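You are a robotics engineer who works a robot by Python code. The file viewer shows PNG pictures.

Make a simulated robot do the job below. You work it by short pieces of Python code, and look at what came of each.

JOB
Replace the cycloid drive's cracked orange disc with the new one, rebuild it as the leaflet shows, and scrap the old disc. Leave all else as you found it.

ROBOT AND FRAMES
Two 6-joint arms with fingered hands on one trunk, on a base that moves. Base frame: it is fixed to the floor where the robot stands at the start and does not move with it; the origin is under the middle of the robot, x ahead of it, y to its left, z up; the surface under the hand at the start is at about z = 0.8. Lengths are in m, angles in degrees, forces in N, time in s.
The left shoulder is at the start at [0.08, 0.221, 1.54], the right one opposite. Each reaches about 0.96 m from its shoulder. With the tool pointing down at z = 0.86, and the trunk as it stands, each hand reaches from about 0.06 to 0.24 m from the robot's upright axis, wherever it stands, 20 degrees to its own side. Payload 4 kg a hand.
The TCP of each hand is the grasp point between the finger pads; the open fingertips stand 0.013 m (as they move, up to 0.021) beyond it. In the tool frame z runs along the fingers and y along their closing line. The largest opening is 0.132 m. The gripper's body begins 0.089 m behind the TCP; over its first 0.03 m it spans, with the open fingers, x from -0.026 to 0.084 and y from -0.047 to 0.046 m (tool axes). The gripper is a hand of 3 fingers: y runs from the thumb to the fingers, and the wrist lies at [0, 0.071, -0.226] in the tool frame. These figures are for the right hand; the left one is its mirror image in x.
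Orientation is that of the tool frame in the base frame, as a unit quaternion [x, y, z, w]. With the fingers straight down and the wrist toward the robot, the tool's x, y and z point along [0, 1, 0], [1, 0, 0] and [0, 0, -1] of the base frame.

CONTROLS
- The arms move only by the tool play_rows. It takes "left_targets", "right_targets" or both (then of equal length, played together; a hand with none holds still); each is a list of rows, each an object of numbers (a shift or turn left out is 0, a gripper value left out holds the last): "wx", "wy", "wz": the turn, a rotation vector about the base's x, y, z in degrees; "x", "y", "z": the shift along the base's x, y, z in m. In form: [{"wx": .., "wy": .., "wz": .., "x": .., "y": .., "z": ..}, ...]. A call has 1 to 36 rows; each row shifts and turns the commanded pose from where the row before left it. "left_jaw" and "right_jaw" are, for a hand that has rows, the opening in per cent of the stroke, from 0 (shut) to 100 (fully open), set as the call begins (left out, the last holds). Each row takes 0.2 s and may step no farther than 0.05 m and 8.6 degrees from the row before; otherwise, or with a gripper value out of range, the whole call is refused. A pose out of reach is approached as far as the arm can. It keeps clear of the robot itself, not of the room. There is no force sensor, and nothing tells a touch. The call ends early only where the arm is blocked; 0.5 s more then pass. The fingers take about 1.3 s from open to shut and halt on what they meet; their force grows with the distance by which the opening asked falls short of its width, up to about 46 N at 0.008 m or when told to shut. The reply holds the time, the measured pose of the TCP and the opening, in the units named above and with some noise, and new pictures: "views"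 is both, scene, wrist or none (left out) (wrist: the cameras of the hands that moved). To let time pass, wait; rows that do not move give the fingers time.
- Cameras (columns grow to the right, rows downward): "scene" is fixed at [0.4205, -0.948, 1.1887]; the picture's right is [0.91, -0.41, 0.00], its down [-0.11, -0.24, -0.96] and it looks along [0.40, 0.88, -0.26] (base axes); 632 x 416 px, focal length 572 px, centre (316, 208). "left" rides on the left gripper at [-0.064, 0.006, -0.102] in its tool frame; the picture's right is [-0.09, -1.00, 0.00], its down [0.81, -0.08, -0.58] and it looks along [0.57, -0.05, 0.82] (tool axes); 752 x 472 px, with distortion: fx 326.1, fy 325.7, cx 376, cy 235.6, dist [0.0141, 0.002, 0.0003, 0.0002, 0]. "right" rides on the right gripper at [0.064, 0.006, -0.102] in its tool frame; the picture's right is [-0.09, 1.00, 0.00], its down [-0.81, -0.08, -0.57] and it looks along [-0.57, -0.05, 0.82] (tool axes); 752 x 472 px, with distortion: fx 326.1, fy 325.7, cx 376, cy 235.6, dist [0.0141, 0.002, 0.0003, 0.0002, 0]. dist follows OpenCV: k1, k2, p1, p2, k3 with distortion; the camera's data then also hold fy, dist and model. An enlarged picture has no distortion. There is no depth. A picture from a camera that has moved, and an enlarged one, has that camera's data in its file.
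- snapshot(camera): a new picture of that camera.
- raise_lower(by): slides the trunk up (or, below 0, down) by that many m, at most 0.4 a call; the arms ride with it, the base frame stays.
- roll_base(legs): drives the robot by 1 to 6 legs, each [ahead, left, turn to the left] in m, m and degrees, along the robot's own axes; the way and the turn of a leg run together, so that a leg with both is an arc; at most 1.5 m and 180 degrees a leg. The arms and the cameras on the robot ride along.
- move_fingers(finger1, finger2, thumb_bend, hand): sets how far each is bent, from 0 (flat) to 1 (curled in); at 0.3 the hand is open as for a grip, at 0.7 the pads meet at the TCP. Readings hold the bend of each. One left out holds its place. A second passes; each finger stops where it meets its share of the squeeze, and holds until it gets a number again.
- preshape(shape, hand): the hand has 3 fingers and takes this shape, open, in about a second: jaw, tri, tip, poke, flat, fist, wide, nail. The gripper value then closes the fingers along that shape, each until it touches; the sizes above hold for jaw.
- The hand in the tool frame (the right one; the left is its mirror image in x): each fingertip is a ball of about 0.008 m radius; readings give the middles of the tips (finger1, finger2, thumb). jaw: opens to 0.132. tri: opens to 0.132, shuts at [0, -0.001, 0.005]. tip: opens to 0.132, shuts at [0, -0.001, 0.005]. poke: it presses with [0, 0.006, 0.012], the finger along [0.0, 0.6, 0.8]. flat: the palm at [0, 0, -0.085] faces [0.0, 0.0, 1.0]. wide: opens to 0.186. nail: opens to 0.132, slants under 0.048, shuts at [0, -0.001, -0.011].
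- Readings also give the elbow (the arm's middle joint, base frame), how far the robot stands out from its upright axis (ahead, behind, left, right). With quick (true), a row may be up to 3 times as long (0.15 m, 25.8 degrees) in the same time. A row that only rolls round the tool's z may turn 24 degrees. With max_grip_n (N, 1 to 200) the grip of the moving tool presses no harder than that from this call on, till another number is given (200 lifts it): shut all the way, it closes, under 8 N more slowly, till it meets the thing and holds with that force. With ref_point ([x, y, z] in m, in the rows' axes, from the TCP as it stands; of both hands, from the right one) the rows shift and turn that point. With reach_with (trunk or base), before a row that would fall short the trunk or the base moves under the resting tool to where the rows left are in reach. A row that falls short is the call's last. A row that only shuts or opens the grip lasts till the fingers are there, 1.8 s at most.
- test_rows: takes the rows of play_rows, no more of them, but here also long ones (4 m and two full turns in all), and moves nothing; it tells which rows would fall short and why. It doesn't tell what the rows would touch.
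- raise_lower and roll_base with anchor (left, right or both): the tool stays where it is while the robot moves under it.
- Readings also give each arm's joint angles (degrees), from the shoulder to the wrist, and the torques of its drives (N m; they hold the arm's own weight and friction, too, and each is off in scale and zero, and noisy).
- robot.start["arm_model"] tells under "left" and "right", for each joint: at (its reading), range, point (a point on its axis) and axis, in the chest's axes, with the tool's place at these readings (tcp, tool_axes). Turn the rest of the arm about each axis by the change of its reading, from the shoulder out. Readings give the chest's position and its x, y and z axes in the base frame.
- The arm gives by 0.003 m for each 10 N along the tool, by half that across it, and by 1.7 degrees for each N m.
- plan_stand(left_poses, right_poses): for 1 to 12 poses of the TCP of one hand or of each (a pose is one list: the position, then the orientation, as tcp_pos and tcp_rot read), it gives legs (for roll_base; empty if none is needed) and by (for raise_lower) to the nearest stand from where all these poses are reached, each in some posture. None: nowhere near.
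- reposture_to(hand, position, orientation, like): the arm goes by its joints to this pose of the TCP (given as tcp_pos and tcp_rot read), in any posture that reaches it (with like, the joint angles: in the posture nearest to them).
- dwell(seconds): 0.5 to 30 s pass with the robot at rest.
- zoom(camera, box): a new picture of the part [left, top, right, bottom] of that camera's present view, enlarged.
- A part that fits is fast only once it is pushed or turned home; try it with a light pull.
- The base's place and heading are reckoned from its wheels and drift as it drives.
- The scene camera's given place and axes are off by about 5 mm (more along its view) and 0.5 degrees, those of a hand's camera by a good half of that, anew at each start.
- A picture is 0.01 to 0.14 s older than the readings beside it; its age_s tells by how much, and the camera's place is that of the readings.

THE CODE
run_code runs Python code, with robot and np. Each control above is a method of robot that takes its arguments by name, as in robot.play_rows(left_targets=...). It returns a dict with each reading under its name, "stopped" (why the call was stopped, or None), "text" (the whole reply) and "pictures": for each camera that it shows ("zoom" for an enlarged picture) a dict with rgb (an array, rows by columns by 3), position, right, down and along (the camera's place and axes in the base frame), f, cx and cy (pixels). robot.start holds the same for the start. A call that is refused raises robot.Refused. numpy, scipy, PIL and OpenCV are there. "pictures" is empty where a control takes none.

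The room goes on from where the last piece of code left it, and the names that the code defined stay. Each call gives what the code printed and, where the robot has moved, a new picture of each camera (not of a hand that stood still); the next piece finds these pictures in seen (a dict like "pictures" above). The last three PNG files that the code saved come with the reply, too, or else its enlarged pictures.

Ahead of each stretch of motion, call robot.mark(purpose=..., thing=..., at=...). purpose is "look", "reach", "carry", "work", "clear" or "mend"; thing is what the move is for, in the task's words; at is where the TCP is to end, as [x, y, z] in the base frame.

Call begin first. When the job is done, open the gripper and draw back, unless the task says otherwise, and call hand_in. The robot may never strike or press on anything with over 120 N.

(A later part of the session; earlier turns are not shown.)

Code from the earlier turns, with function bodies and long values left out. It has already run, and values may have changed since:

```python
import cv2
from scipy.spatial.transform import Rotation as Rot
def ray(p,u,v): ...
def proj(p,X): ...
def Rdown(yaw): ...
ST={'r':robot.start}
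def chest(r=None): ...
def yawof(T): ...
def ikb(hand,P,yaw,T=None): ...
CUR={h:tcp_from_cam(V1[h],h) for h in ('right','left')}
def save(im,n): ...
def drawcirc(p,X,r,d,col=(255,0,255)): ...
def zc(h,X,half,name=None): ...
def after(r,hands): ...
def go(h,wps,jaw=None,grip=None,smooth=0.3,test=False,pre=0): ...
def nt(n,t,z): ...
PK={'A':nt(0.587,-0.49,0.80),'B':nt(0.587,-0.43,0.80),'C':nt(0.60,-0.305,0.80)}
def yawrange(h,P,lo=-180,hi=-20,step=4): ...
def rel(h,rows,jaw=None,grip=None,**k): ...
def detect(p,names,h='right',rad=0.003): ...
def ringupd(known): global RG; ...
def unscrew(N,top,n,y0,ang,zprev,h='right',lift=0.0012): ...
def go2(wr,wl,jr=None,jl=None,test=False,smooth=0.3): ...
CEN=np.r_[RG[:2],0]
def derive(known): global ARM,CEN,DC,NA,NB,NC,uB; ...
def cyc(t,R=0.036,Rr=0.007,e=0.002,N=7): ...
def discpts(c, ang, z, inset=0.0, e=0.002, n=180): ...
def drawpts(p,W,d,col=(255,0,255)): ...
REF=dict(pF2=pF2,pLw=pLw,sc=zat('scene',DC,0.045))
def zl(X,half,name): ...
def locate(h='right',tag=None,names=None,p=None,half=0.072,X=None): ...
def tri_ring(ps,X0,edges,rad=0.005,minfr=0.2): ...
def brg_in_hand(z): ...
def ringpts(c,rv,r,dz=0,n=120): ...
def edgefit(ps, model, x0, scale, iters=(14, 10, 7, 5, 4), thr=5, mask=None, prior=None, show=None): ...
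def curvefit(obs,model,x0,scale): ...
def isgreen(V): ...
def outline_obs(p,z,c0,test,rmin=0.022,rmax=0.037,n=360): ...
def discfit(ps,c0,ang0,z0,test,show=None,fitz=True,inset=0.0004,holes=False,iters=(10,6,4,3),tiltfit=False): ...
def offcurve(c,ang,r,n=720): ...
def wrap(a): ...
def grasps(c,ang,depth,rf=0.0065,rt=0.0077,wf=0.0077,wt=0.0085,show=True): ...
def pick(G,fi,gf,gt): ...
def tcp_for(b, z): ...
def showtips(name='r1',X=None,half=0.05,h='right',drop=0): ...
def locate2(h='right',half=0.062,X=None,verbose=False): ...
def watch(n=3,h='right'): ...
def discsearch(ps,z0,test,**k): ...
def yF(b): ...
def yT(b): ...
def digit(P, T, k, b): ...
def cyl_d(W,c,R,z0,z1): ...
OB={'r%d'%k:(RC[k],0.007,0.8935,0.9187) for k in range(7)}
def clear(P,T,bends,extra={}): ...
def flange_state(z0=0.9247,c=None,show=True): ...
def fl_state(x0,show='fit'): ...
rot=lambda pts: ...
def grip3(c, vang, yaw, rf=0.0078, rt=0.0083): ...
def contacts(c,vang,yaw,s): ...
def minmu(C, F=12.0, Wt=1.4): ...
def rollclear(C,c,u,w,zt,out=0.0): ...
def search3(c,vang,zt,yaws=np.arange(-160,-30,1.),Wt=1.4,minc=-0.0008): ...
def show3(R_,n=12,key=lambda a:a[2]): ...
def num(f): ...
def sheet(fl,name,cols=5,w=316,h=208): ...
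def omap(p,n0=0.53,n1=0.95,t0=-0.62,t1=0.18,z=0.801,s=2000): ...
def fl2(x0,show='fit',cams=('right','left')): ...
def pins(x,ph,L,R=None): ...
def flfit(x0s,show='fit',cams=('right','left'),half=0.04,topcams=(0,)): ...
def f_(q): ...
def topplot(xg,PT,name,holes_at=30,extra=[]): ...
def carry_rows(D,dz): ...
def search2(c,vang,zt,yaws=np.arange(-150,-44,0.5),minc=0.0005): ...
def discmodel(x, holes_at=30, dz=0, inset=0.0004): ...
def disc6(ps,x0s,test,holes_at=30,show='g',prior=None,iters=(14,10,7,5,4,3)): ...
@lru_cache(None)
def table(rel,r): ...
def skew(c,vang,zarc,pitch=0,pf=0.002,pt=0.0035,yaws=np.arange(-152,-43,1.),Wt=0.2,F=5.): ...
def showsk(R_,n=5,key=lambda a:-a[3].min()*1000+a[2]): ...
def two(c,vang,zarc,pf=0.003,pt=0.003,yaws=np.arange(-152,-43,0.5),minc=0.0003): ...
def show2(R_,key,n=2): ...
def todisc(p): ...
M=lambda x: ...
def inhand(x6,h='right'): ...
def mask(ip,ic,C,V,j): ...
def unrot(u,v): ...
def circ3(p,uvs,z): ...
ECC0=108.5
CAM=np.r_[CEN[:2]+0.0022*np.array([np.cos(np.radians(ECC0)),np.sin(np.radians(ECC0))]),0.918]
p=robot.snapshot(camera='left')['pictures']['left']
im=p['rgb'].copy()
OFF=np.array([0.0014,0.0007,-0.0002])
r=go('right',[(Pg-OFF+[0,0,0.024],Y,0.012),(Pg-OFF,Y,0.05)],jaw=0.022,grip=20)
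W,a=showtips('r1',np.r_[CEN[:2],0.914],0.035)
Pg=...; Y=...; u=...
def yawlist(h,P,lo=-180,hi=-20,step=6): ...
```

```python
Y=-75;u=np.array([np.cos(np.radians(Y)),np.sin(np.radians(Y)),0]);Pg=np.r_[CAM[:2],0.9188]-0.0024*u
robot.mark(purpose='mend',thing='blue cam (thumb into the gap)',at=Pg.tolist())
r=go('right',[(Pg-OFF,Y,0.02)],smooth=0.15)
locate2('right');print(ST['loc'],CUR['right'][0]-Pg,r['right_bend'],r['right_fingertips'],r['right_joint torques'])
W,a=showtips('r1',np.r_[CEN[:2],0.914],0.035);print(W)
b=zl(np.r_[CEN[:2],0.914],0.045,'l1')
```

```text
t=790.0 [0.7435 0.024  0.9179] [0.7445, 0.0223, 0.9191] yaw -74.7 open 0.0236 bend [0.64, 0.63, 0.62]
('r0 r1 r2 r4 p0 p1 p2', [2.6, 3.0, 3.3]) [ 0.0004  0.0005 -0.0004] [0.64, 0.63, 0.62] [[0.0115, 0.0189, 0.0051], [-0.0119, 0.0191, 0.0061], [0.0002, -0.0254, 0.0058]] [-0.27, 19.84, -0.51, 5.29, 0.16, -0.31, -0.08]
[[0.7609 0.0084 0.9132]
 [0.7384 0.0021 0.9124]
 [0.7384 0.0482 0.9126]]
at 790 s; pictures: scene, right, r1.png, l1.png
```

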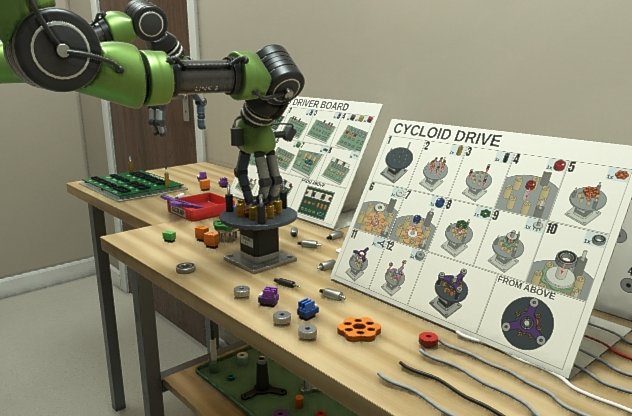

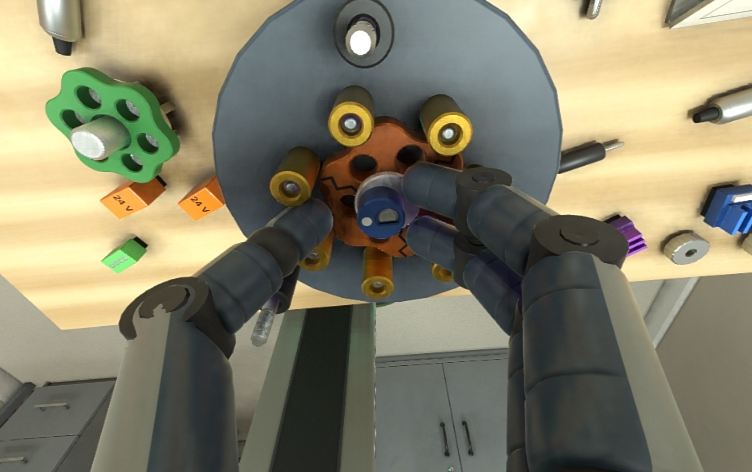

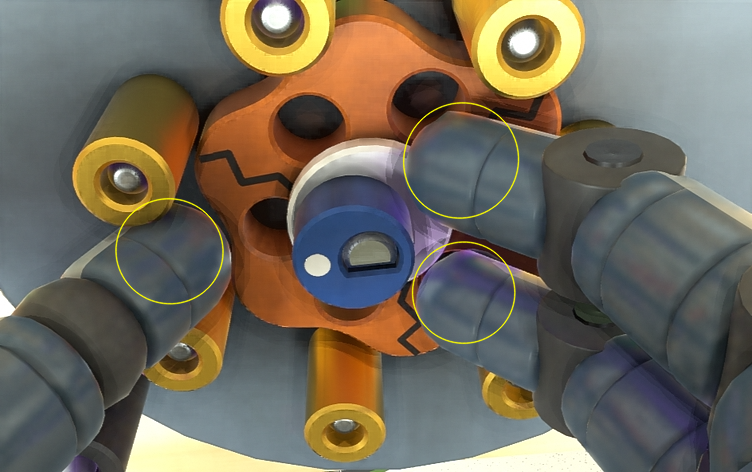

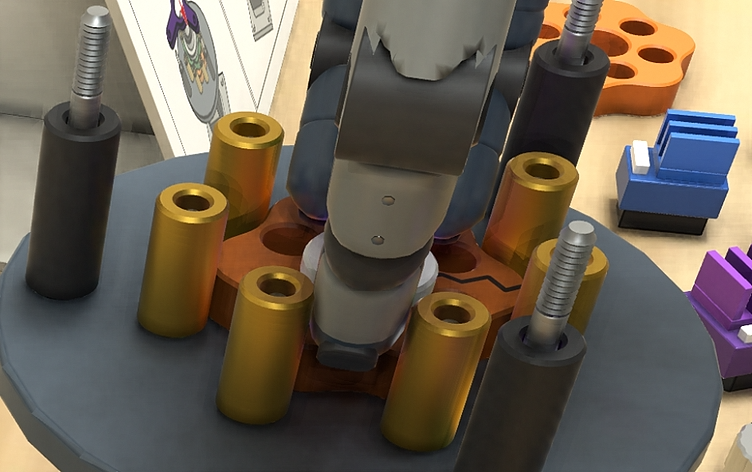

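```python
robot.mark(purpose='reach',thing='blue cam',at=Pg.tolist())
r=robot.move_fingers(finger1=0.68,finger2=0.68,thumb_bend=0.68,hand='right');after(r,['right'])
locate2('right');print(ST['loc'],CUR['right'][0]-Pg,r['right_bend'],r['right_fingertips'],r['right_joint torques'])
W,a=showtips('r1',np.r_[CEN[:2],0.914],0.03);print(W)
print('cam in tool',CUR['right'][1].T@(CAM-CUR['right'][0]))
```

```text
t=791.3 [0.7457 0.0208 0.9184] [0.7466, 0.0214, 0.9207] yaw -75.0 open 0.0151 bend [0.66, 0.66, 0.68]
('r0 r1 r2 r4 p0 p1 p2', [1.4, 1.4, 3.9]) [ 0.0008 -0.0015 -0.0001] [0.66, 0.66, 0.68] [[0.0119, 0.0139, 0.0063], [-0.013, 0.0132, 0.0061], [0.0001, -0.0139, 0.0041]] [-2.83, 17.46, -0.55, 5.31, 0.89, -0.35, 0.11]
[[0.7604 0.0112 0.9124]
 [0.7362 0.0055 0.9128]
 [0.7418 0.035  0.9146]]
cam in tool [-0.0004  0.0007  0.0007]
at 791 s; pictures: scene, right, r1.png
```

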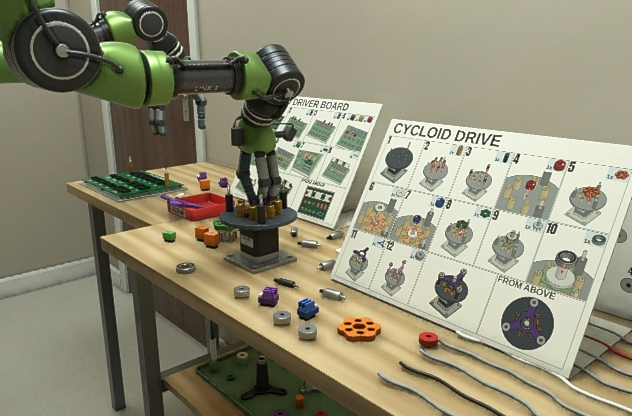

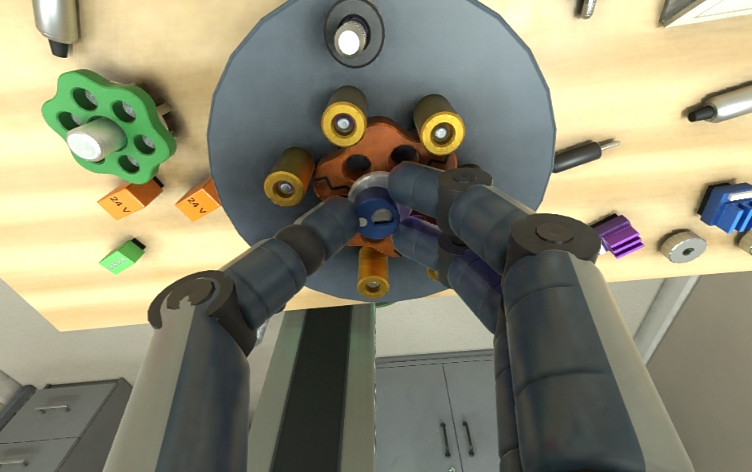

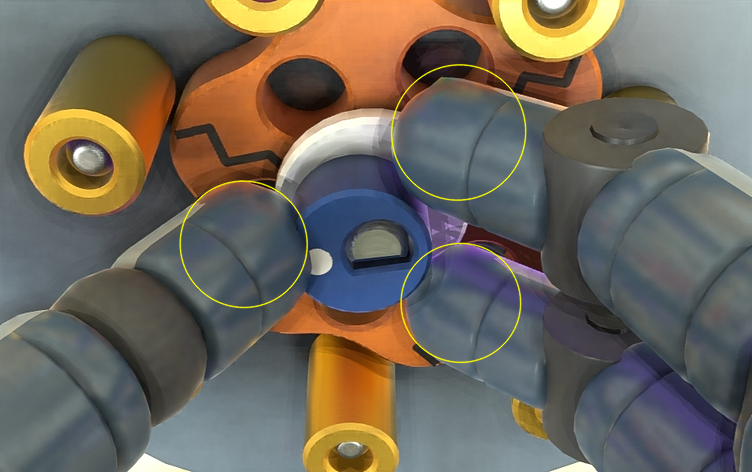

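```python
robot.mark(purpose='carry',thing='blue cam',at=(Pg+[0,0,0.002]).tolist())
r=rel('right',[dict(z=0.002)])
locate2('right');print(ST['loc'],CUR['right'][0]-Pg,r['right_bend'],r['right_fingertips'],r['right_joint torques'])
W,a=showtips('r1',np.r_[CEN[:2],0.914],0.03);print(W)
print('cam in tool',CUR['right'][1].T@(CAM-CUR['right'][0]))
b=zl(np.r_[CEN[:2],0.912],0.03,'l1')
```

```text
t=791.7 [0.7457 0.0209 0.9185] [0.7465, 0.0214, 0.9208] yaw -75.0 open 0.0152 bend [0.66, 0.66, 0.67]
('r0 r1 r2 r4 p0 p1 p2', [1.4, 2.5, 3.0]) [ 0.0007 -0.0015  0.    ] [0.66, 0.66, 0.67] [[0.0115, 0.0138, 0.0074], [-0.013, 0.0132, 0.0061], [0.0001, -0.0139, 0.0041]] [-1.68, 18.06, -0.44, 5.58, 1.03, -0.82, 0.24]
[[0.7599 0.0112 0.9114]
 [0.736  0.0055 0.9128]
 [0.7417 0.0351 0.9146]]
cam in tool [-0.0003  0.0008  0.0008]
at 792 s; pictures: scene, r1.png, l1.png
```

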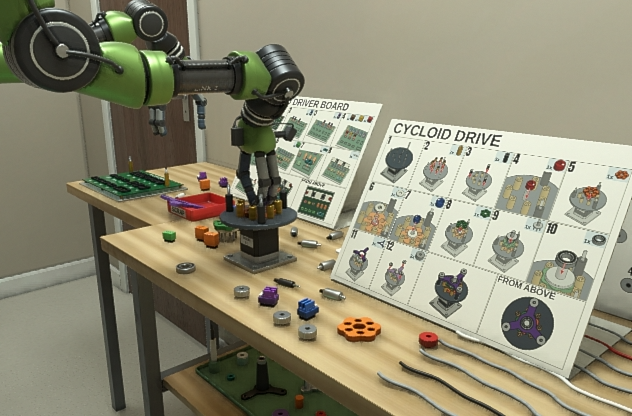

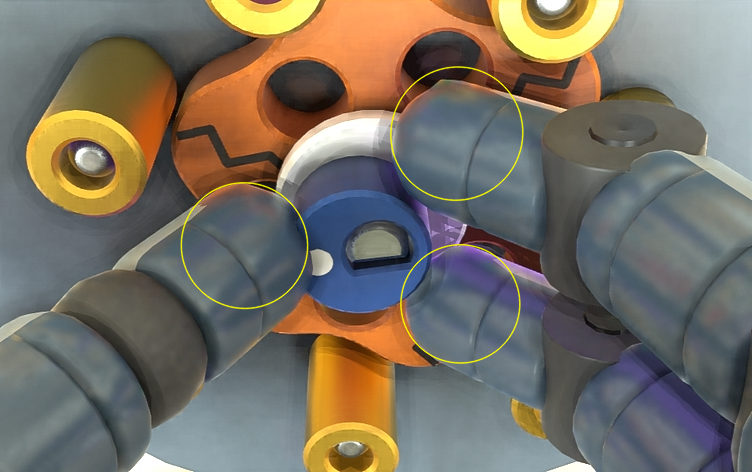

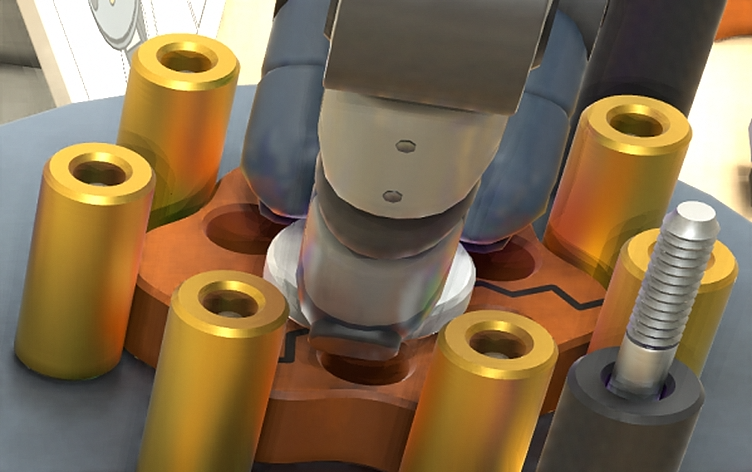

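```python
r=rel('right',[dict(z=0.003),{}])
locate2('right');print(ST['loc'],CUR['right'][0]-Pg,r['right_bend'],r['right_fingertips'],r['right_joint torques'])
W,a=showtips('r1',np.r_[CEN[:2],0.914],0.03);print(W)
b=zl(np.r_[CEN[:2],0.912],0.03,'l1')
```

```text
t=792.2 [0.745  0.022  0.9218] [0.746, 0.0218, 0.9228] yaw -74.9 open 0.0148 bend [0.66, 0.69, 0.67]
('r0 r1 r2 r4 p0 p1 p2', [2.8, 2.9, 3.6]) [ 0.0008 -0.0011  0.0031] [0.66, 0.69, 0.67] [[0.0115, 0.0138, 0.0074], [-0.0119, 0.0092, 0.0046], [0.0001, -0.0139, 0.0041]] [-0.78, 18.55, -0.37, 5.49, 0.95, -1.21, 0.35]
[[0.76   0.0116 0.9146]
 [0.7362 0.01   0.9174]
 [0.7418 0.0354 0.9178]]
at 792 s; pictures: scene, right, r1.png, l1.png
```

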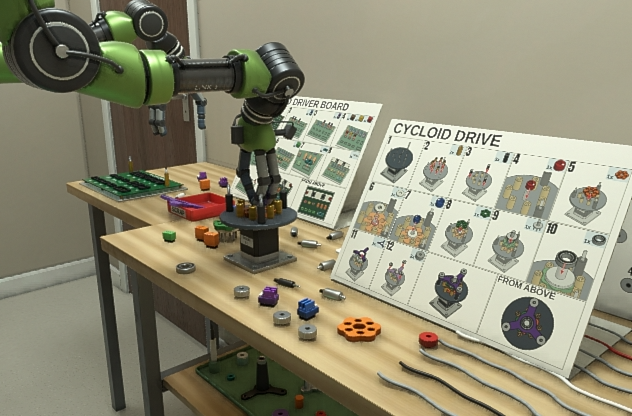

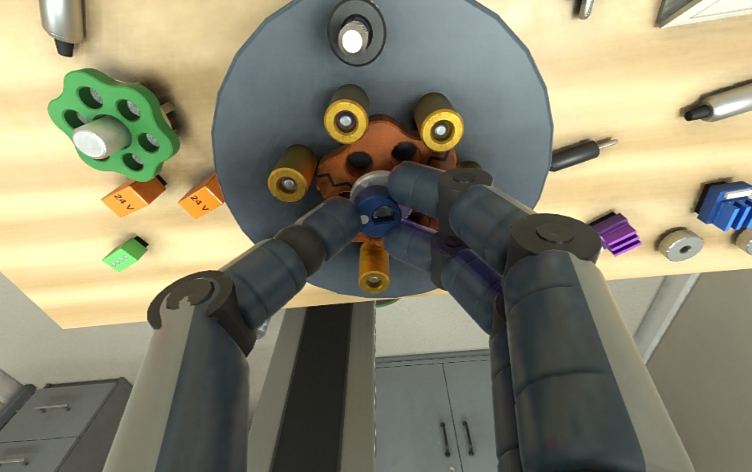

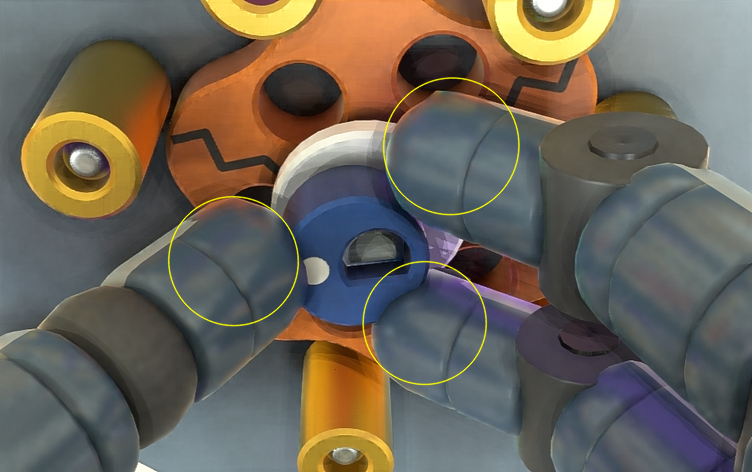

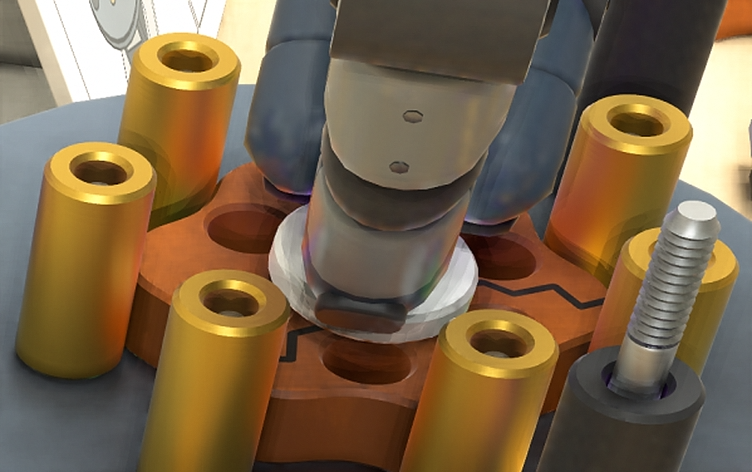

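```python
robot.mark(purpose='mend',thing='blue cam (finger off the washer)',at=CUR['right'][0].tolist())
r=robot.move_fingers(finger1=0.63,hand='right');after(r,['right'])
locate2('right');print(ST['loc'],CUR['right'][0]-Pg,r['right_bend'],r['right_fingertips'],r['right_joint torques'])
W,a=showtips('r1',np.r_[CEN[:2],0.914],0.03);print(W)
b=zl(np.r_[CEN[:2],0.912],0.03,'l1')
```

```text
t=793.7 [0.7448 0.0216 0.924 ] [0.7444, 0.0222, 0.9247] yaw -74.9 open 0.0196 bend [0.63, 0.7, 0.66]
('r0 r1 r2 r4 p0 p1 p2', [2.6, 2.8, 3.9]) [-0.0007 -0.0005  0.0041] [0.63, 0.7, 0.66] [[0.0114, 0.0185, 0.0063], [-0.0115, 0.0085, 0.0036], [0.0007, -0.0146, 0.0025]] [1.68, 20.56, -0.36, 5.97, 0.12, 0.04, -0.1]
[[0.7596 0.0077 0.9166]
 [0.7349 0.0114 0.9194]
 [0.7407 0.0369 0.9204]]
at 794 s; pictures: scene, right, r1.png, l1.png
```

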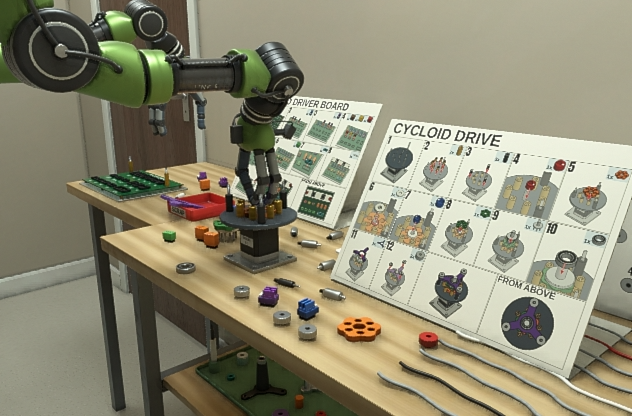

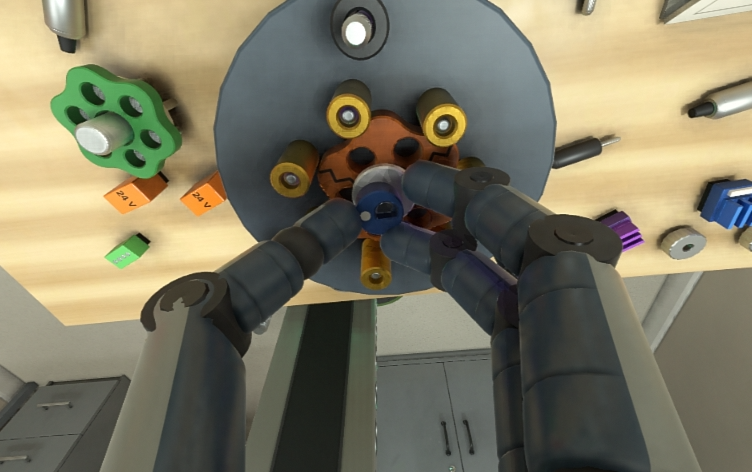

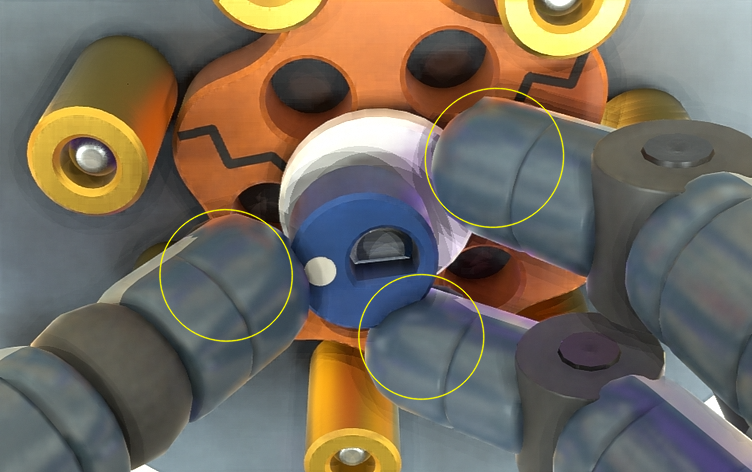

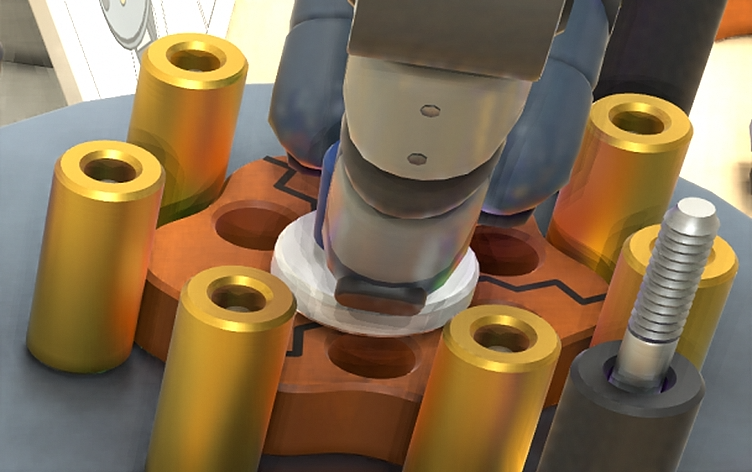

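```python
def finddot(a,near,z):
    # white dot on the blue cam
    im=a['rgb'].astype(int);u0,v0=proj(a,np.r_[near[:2],z])[0]
    white=(im.min(2)>110)&(np.abs(im[...,2]-im[...,0])<45)
    n,lab,st,ce=cv2.connectedComponentsWithStats(white.astype(np.uint8))
    d=(np.r_[near[:2],z]-a['position'])@a['along'];A0=np.pi*(0.0018*a['f']/d)**2
    c=[(np.hypot(ce[i,0]-u0,ce[i,1]-v0),ce[i]+0.5) for i in range(1,n) if 0.3*A0<st[i,4]<1.6*A0]
    return min(c,key=lambda q:q[0])[1] if c else None
def zfromxy(a,uv,xy):
    o,d=ray(a,*uv);s=((np.array(xy[:2])-o[:2])@d[:2])/(d[:2]@d[:2]);X=o+s*d;return X
print(zfromxy(a,finddot(a,(0.7435,0.026),0.921),(0.7435,0.026)))
r=robot.move_fingers(finger1=0.68,hand='right');after(r,['right'])
locate2('right');print(ST['loc'],CUR['right'][0]-Pg,r['right_bend'],r['right_fingertips'],r['right_joint torques'])
W,a=showtips('r1',np.r_[CEN[:2],0.918],0.03);print(W)
print(zfromxy(a,finddot(a,(0.7435,0.026),0.921),(0.7435,0.026)))
b=zl(np.r_[CEN[:2],0.912],0.03,'l1')
```

```text
[0.7435 0.0256 0.9208]
  t=795.1 [0.744  0.0223 0.9242] [0.7449, 0.021, 0.9241] yaw -74.9 open 0.0142 bend [0.67, 0.69, 0.69]
('r0 r1 r2 r4 p0 p1 p2', [1.4, 2.6, 2.7]) [-0.0001 -0.0006  0.0044] [0.67, 0.69, 0.69] [[0.0117, 0.0132, 0.0061], [-0.0115, 0.0095, 0.005], [0.0, -0.0149, 0.0068]] [0.75, 18.07, -0.53, 5.13, 0.21, -0.51, 0.09]
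[[0.7592 0.0129 0.9171]
 [0.7358 0.0104 0.9183]
 [0.7405 0.0369 0.9164]]
[0.7435 0.0266 0.9187]
at 795 s; pictures: scene, right, r1.png, l1.png
```

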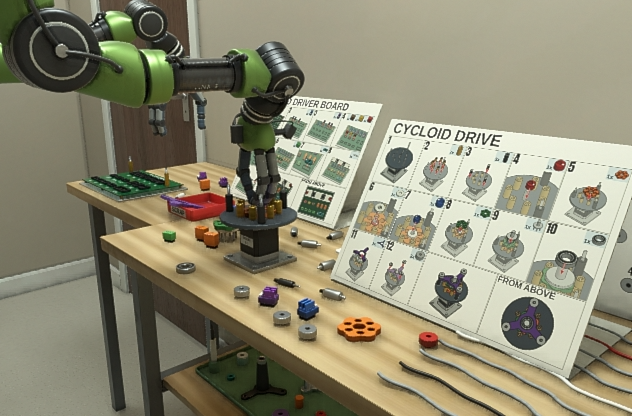

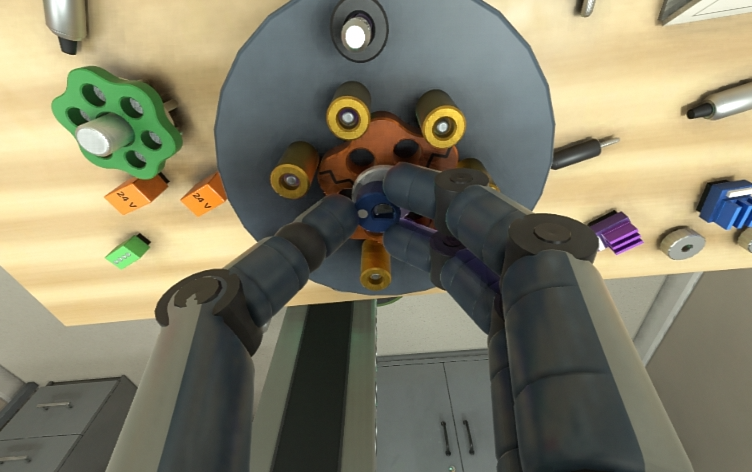

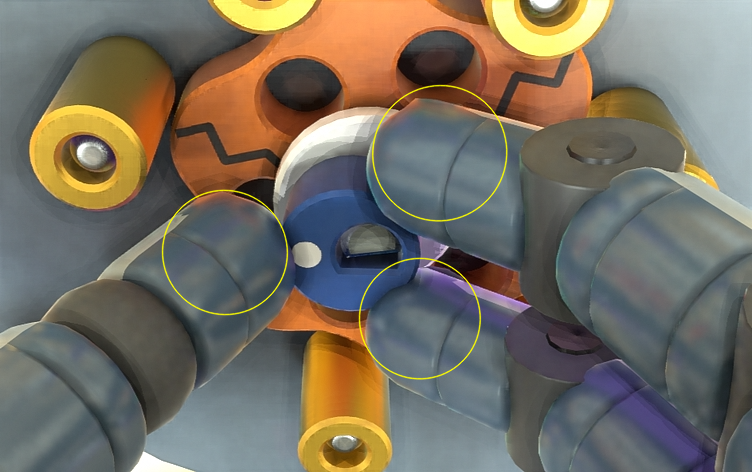

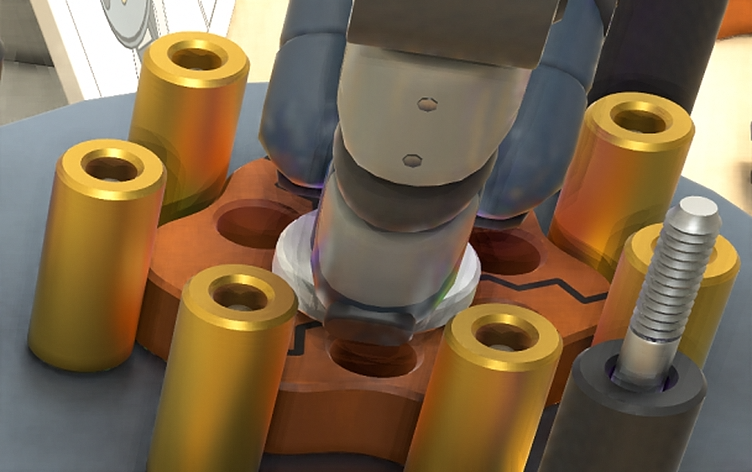

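```python
Pg=np.r_[CAM[:2],0.9208]-0.0012*u
robot.mark(purpose='mend',thing='blue cam (grip anew)',at=Pg.tolist())
r=go('right',[(Pg-OFF,Y,0.01)],jaw=0.020,smooth=0.3)
locate2('right');print(ST['loc'],CUR['right'][0]-Pg,r['right_bend'],r['right_fingertips'],r['right_joint torques'])
W,a=showtips('r1',np.r_[CEN[:2],0.916],0.03);print(W)
print(zfromxy(a,finddot(a,(0.7435,0.026),0.918),(0.7435,0.026)))
```

```text
t=797.3 [0.7448 0.0222 0.92  ] [0.7454, 0.0213, 0.9226] yaw -74.8 open 0.0205 bend [0.64, 0.64, 0.64]
('r0 r1 r2 r4 p0 p1 p2', [1.5, 1.5, 2.6]) [0.0001 0.0004 0.0002] [0.64, 0.64, 0.64] [[0.0126, 0.0177, 0.0052], [-0.0118, 0.0184, 0.0047], [0.0001, -0.0188, 0.0035]] [0.46, 19.17, -0.16, 5.32, 0.22, -0.19, -0.04]
[[0.7617 0.0086 0.9157]
 [0.7383 0.0015 0.9164]
 [0.7401 0.0405 0.9175]]
[0.7435 0.0261 0.9184]
at 797 s; pictures: scene, right, r1.png
```

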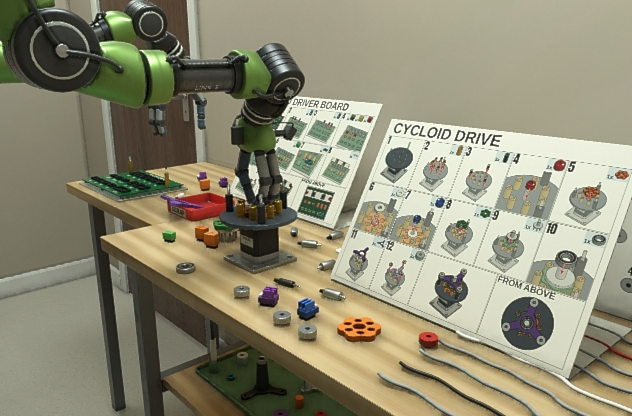

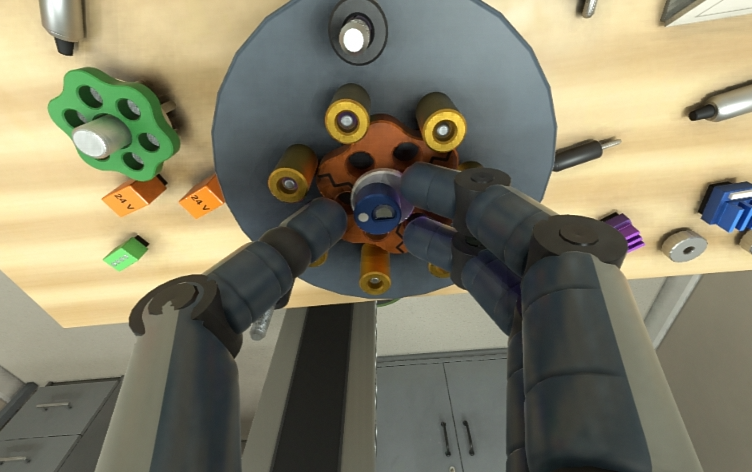

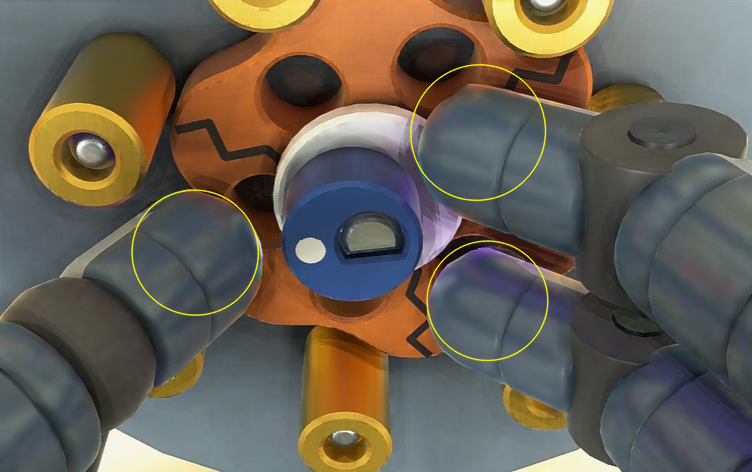

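```python
def lean(yaw,deg):
    u_=np.array([np.cos(np.radians(yaw)),np.sin(np.radians(yaw)),0])
    return Rot.from_rotvec(np.radians(deg)*np.cross(u_,[0,0,1.])).as_matrix()@Rdown(yaw)
Pg=np.r_[CAM[:2],0.9191]-0.0015*u
robot.mark(purpose='reach',thing='blue cam',at=Pg.tolist())
r=go('right',[(Pg-OFF,lean(Y,3.5),0.01)],smooth=0.3)
locate2('right');print(ST['loc'],CUR['right'][0]-Pg,r['right_bend'],r['right_fingertips'],r['right_joint torques'])
W,a=showtips('r1',np.r_[CEN[:2],0.916],0.03);print(W)
```

```text
t=798.2 [0.7447 0.0213 0.9189] [0.7455, 0.0217, 0.9191] yaw -74.9 open 0.0205 bend [0.64, 0.64, 0.64]
('r0 r1 r2 r4 p0 p1 p2', [3.0, 3.0, 4.3]) [-0.      0.     -0.0002] [0.64, 0.64, 0.64] [[0.0126, 0.0177, 0.0052], [-0.0118, 0.0184, 0.0047], [0.0001, -0.0188, 0.0035]] [-0.02, 17.93, -0.48, 5.44, 0.13, -0.14, -0.01]
[[0.7616 0.0082 0.9147]
 [0.7382 0.0012 0.9153]
 [0.74   0.0402 0.9143]]
at 798 s; pictures: scene, right, r1.png
```

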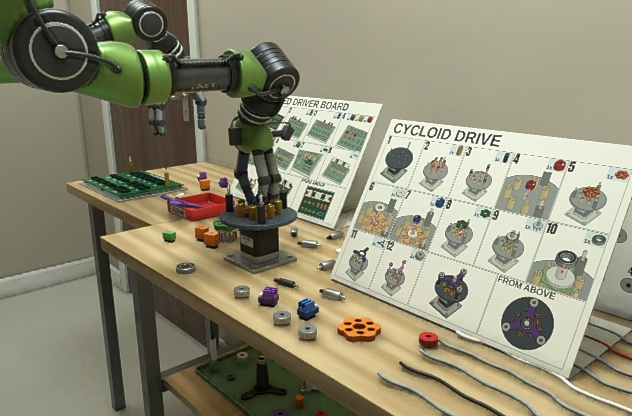

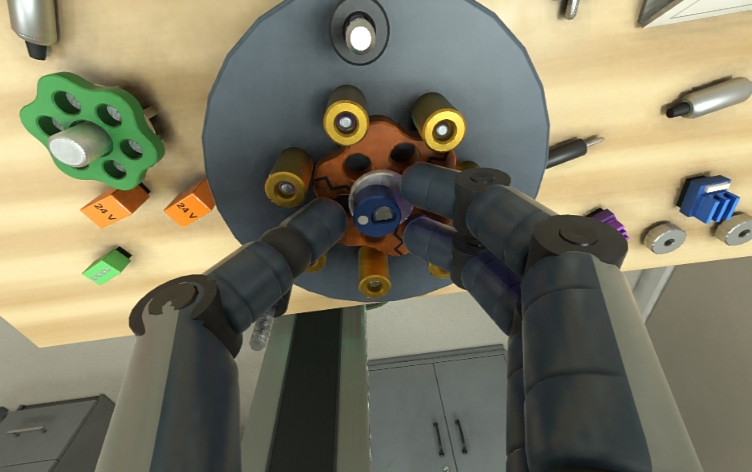

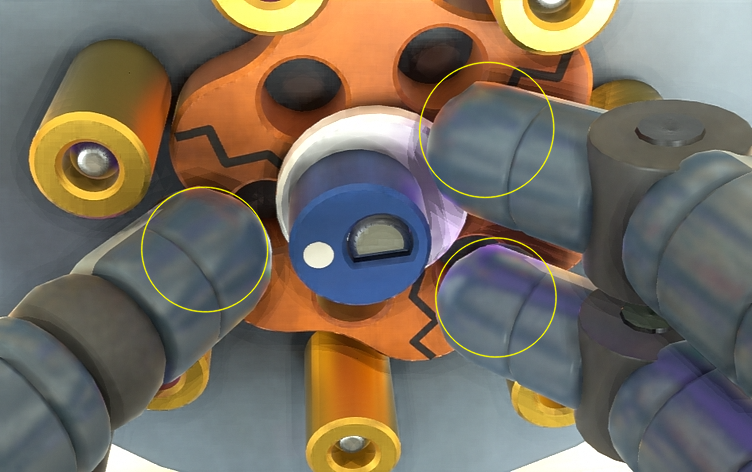

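```python
r=robot.move_fingers(finger1=0.68,finger2=0.68,thumb_bend=0.674,hand='right');after(r,['right'])
locate2('right');print(ST['loc'],CUR['right'][0]-Pg,r['right_bend'],r['right_fingertips'],r['right_joint torques'])
W,a=showtips('r1',np.r_[CEN[:2],0.916],0.03);print(W,np.linalg.norm(W[:,:2]-CAM[:2],axis=1))
b=zl(np.r_[CEN[:2],0.912],0.03,'l1')
```

```text
t=799.5 [0.7442 0.0217 0.921 ] [0.7454, 0.0205, 0.921] yaw -75.0 open 0.015 bend [0.66, 0.69, 0.67]
('r0 r1 r2 r4 p0 p1 p2', [2.8, 2.8, 4.3]) [ 0.0003 -0.0005  0.0008] [0.66, 0.69, 0.67] [[0.0112, 0.0124, 0.0073], [-0.0123, 0.0095, 0.0046], [-0.0003, -0.0151, 0.0036]] [-0.13, 15.42, -0.4, 4.48, 0.13, -0.28, 0.11]
[[0.7592 0.0123 0.9134]
 [0.7357 0.0091 0.9159]
 [0.7409 0.036  0.9153]] [0.0165 0.015  0.0157]
at 800 s; pictures: scene, right, r1.png, l1.png
```

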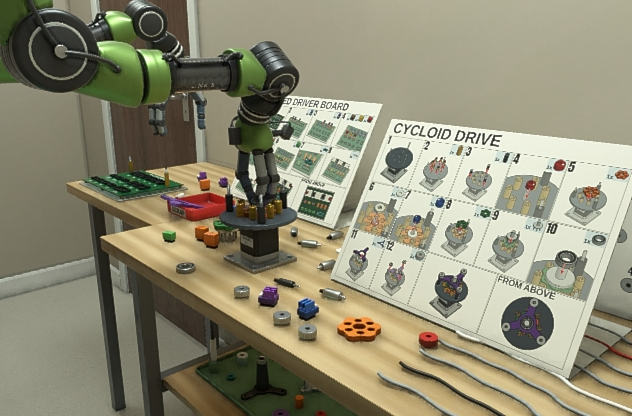

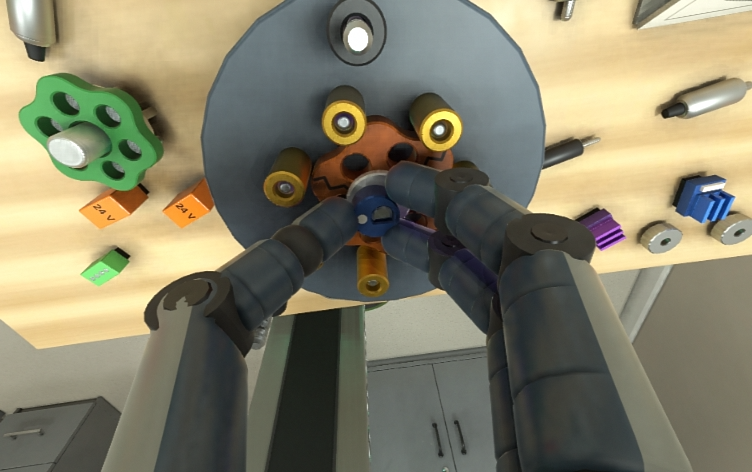

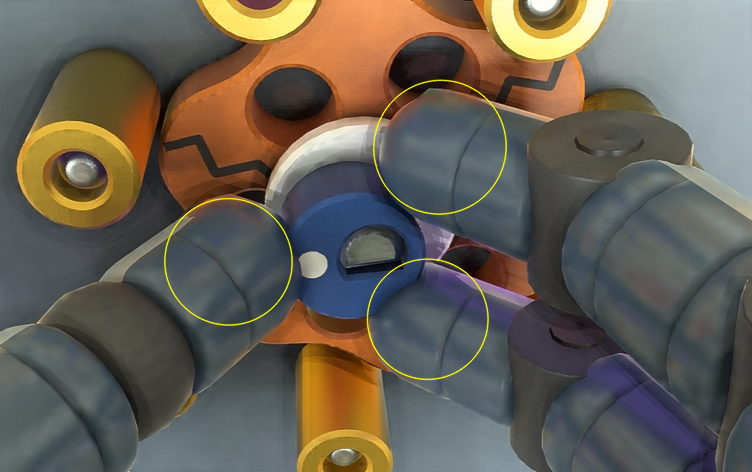

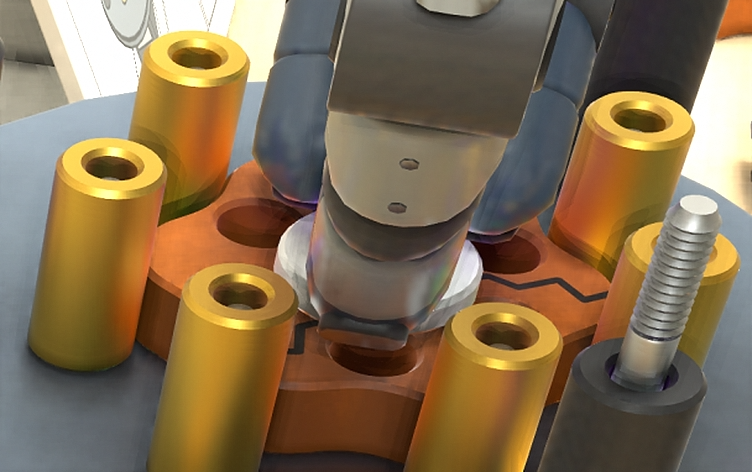

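```python
PK['cam']=nt(0.62,-0.08,0.811)
robot.mark(purpose='carry',thing='blue cam',at=(PK['cam']+[0,0,0.002]).tolist())
r=rel('right',[dict(z=0.007),{}])
locate2('right');print(ST['loc'],CUR['right'][0]-Pg,r['right_bend'],r['right_fingertips'],r['right_joint torques'])
W,a=showtips('r1',np.r_[CEN[:2],0.92],0.03);print(W,np.linalg.norm(W[:,:2]-CAM[:2],axis=1))
print(zfromxy(a,finddot(a,(0.7435,0.026),0.923),(0.7435,0.026)))
b=zl(np.r_[CEN[:2],0.912],0.03,'l1')
```

```text
t=800.5 [0.745  0.0226 0.9248] [0.7458, 0.0225, 0.9255] yaw -74.9 open 0.0155 bend [0.67, 0.66, 0.68]
('r0 r1 r2 r4 sC p0 p1 p2', [1.5, 2.4, 2.6]) [-0.0003 -0.0001  0.0067] [0.67, 0.66, 0.68] [[0.0118, 0.0136, 0.0036], [-0.0124, 0.014, 0.005], [-0.0007, -0.0148, 0.0049]] [1.69, 18.87, -0.22, 5.23, -0.25, -0.3, 0.05]
[[0.7594 0.0119 0.9231]
 [0.7362 0.0052 0.9217]
 [0.74   0.036  0.92  ]] [0.0168 0.018  0.016 ]
[0.7437 0.025  0.9254]
at 801 s; pictures: scene, right, r1.png, l1.png
```

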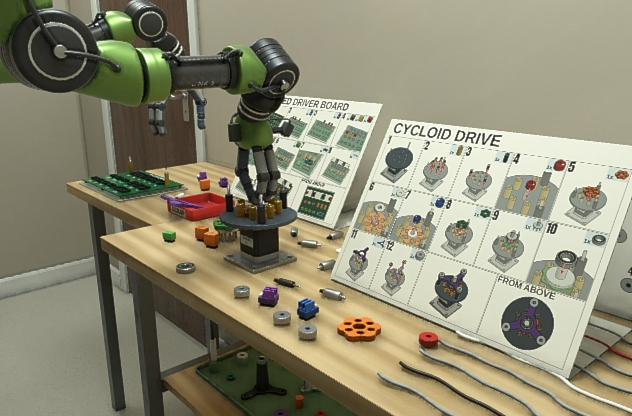

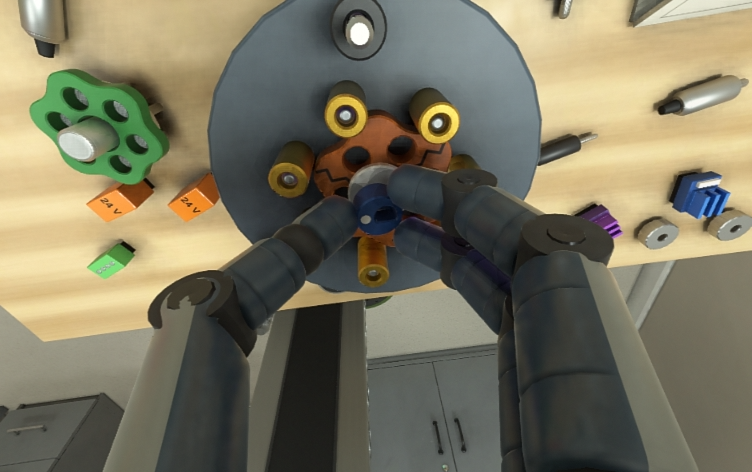

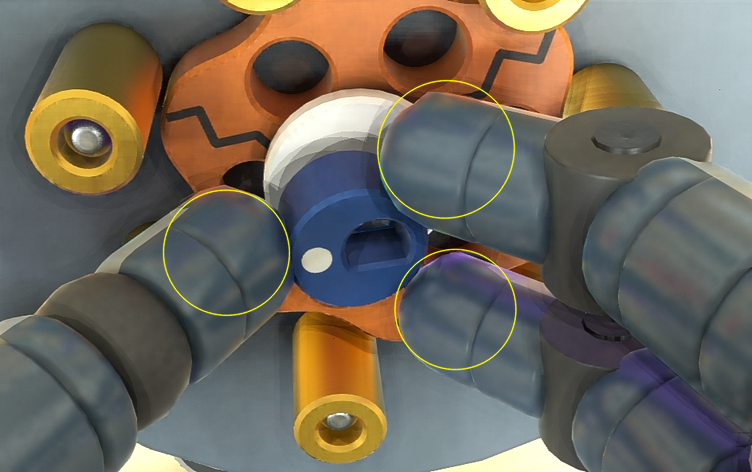

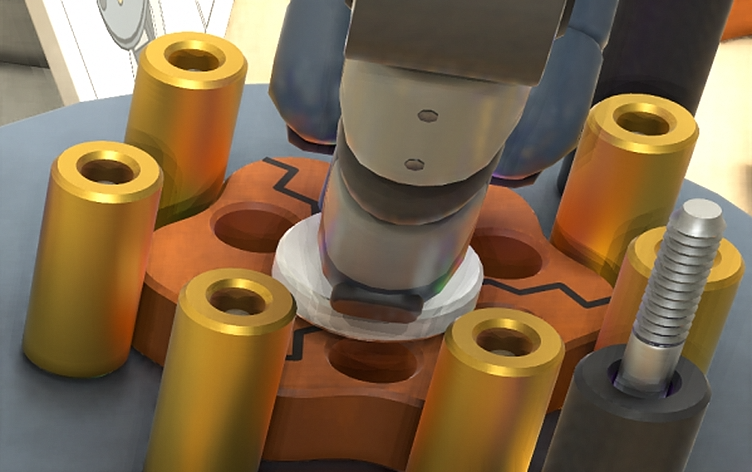

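```python
a=zc('right',np.r_[CAM[:2],0.924],0.024)
isblue=lambda v:(v[...,2]>v[...,0]+35)&(v[...,2]>v[...,1]+25)
def cammodel(x):
    # x: top centre, tilt(2), dot heading
    R_=Rot.from_rotvec([x[3],x[4],0]).as_matrix();e=R_@np.array([np.cos(x[5]),np.sin(x[5]),0]);c=np.array(x[:3])
    return [ringpts(c,x[3:5],0.009,-0.0006),ringpts(c,x[3:5],0.009,-0.0094),ringpts(c+0.0055*e,x[3:5],0.0018,0,n=60),ringpts(c-0.002*e,x[3:5],0.0042,-0.0006,n=60)]
def camfit(ps,x0s,show='g'):
    def mask(ip,ic,C,V,j):
        n=len(j);k=V.shape[1]
        a_=V[np.arange(n),np.clip(j-10,0,k-1)];b_=V[np.arange(n),np.clip(j+10,0,k-1)]
        return isblue(a_)|isblue(b_)
    res=[edgefit(ps,cammodel,np.array(x0,float),[.001]*3+[.03]*3,iters=(14,10,7,5,4,3),thr=1.5,mask=mask) for x0 in x0s]
    res.sort(key=lambda a:-a[1])
    for x,n,N in res[:3]: print(x[:3],np.round(np.degrees(x[3:]),1),n,N)
    x=res[0][0];ims=[]
    for p in ps:
        im=np.clip(p['rgb']*1.5,0,255).astype(np.uint8)
        for C_ in cammodel(x): drawpts(p,C_,im)
        ims.append(im)
    if show: save(np.vstack(ims),show)
    return x
x=camfit([REF['blue_r']],[[CAM[0],CAM[1],0.918,0,0,np.radians(108)]],show='g0')
x=camfit([a],[[CAM[0],CAM[1],z,rx,ry,np.radians(108)] for z in (0.923,0.926) for rx in (-.15,0,.15) for ry in (-.15,0,.15)])
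save(np.clip(a['rgb']*1.6,0,255).astype(np.uint8),'r1')
R_=Rot.from_rotvec([x[3],x[4],0]).as_matrix()
for w in W:
    l=R_.T@(w-x[:3]);print(np.round([np.hypot(*l[:2])*1e3,l[2]*1e3],1))
```

```text
[0.7449 0.0211 0.918 ] [ -0.1   0.2 107.7] 150 211
[0.7453 0.0199 0.9251] [  9.   -2.7 103.7] 150 214
[0.7453 0.0199 0.9251] [  9.1  -2.6 103.7] 149 212
[0.7453 0.0199 0.9251] [  9.1  -2.6 103.7] 148 215
[16.3 -1.4]
[17.6 -0.6]
[16.1 -7.3]
at 801 s; pictures: g0.png, g.png, r1.png
```

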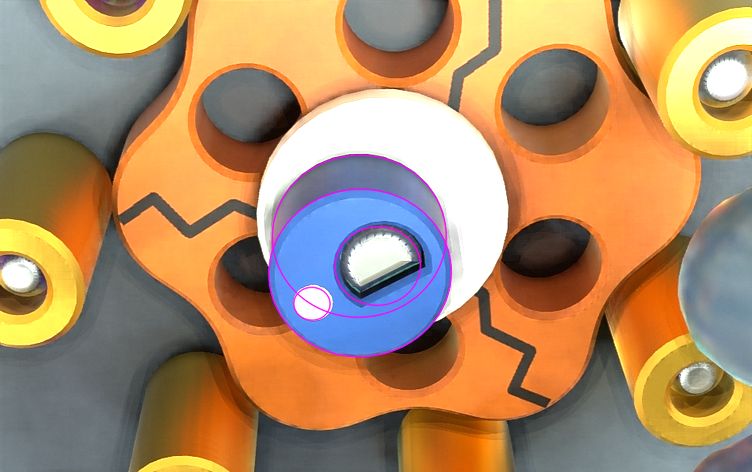

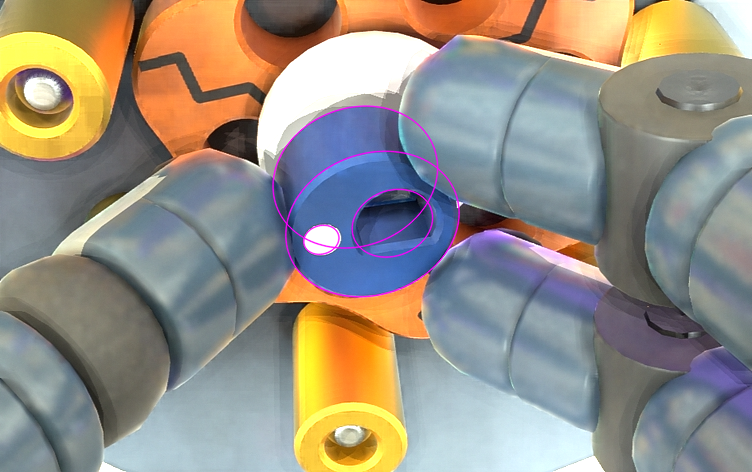

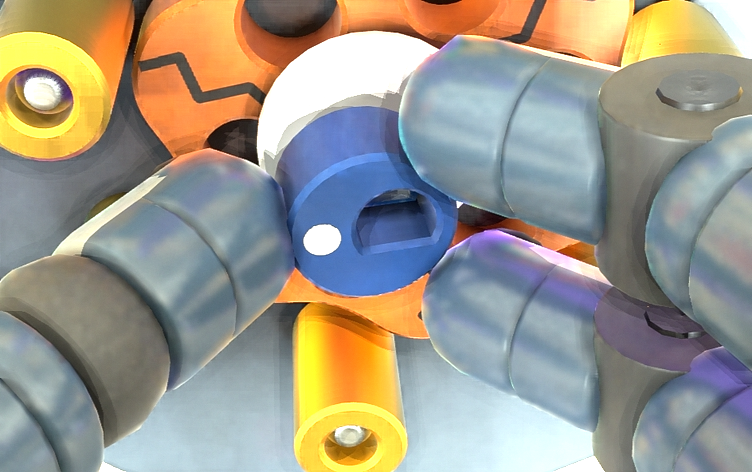

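```python
def camstate(x0,name='g',h='right'):
    a=zc(h,x0[:3],0.024)
    x=camfit([a],[[x0[0],x0[1],x0[2]+dz,x0[3]+rx,x0[4]+ry,x0[5]] for dz in (-0.002,0,0.002) for rx,ry in ((0,0),(-.15,0),(.15,0),(0,.15),(0,-.15))],show=name)
    R_=Rot.from_rotvec([x[3],x[4],0]).as_matrix();P0,T0=CUR[h];W=P0+np.array(ST['r'][h+'_fingertips'])@T0.T
    print(' tips r,z:',[np.round([np.hypot(*(R_.T@(w-x[:3]))[:2])*1e3,(R_.T@(w-x[:3]))[2]*1e3],1).tolist() for w in W],'in tool',np.round(T0.T@(x[:3]-P0)*1e3,1))
    return x
watch(2);locate2('right')
xc=camstate(x)
```

```text
801.0 [0.7463, 0.022, 0.9254] [0.67, 0.67, 0.66] [[0.0121, 0.0111, 0.0065], [-0.0115, 0.0116, 0.0055], [0.0002, -0.014, 0.004]] [1.01, 17.43, -0.38, 5.13, -0.04, -0.59, 0.13]
801.5 [0.746, 0.0202, 0.9258] [0.68, 0.68, 0.66] [[0.0122, 0.0103, 0.0048], [-0.0123, 0.0116, 0.0061], [-0.0002, -0.015, 0.0046]] [0.0, 18.14, -0.42, 5.73, 0.34, -0.33, 0.04]
  t=801.5 [0.7445 0.0204 0.9264] [0.746, 0.0202, 0.9258] yaw -74.9 open 0.013 bend [0.68, 0.68, 0.66]
[0.7453 0.0193 0.9253] [ 14.   -4.4 101. ] 122 157
[0.7453 0.0194 0.9253] [ 13.6  -4.3 101.4] 119 160
[0.7453 0.0193 0.9253] [ 13.7  -4.4 101.2] 119 159
 tips r,z: [[15.0, -3.5], [16.6, -0.9], [15.2, -8.4]] in tool [0.  1.9 0.5]
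at 802 s; pictures: scene, g.png
```

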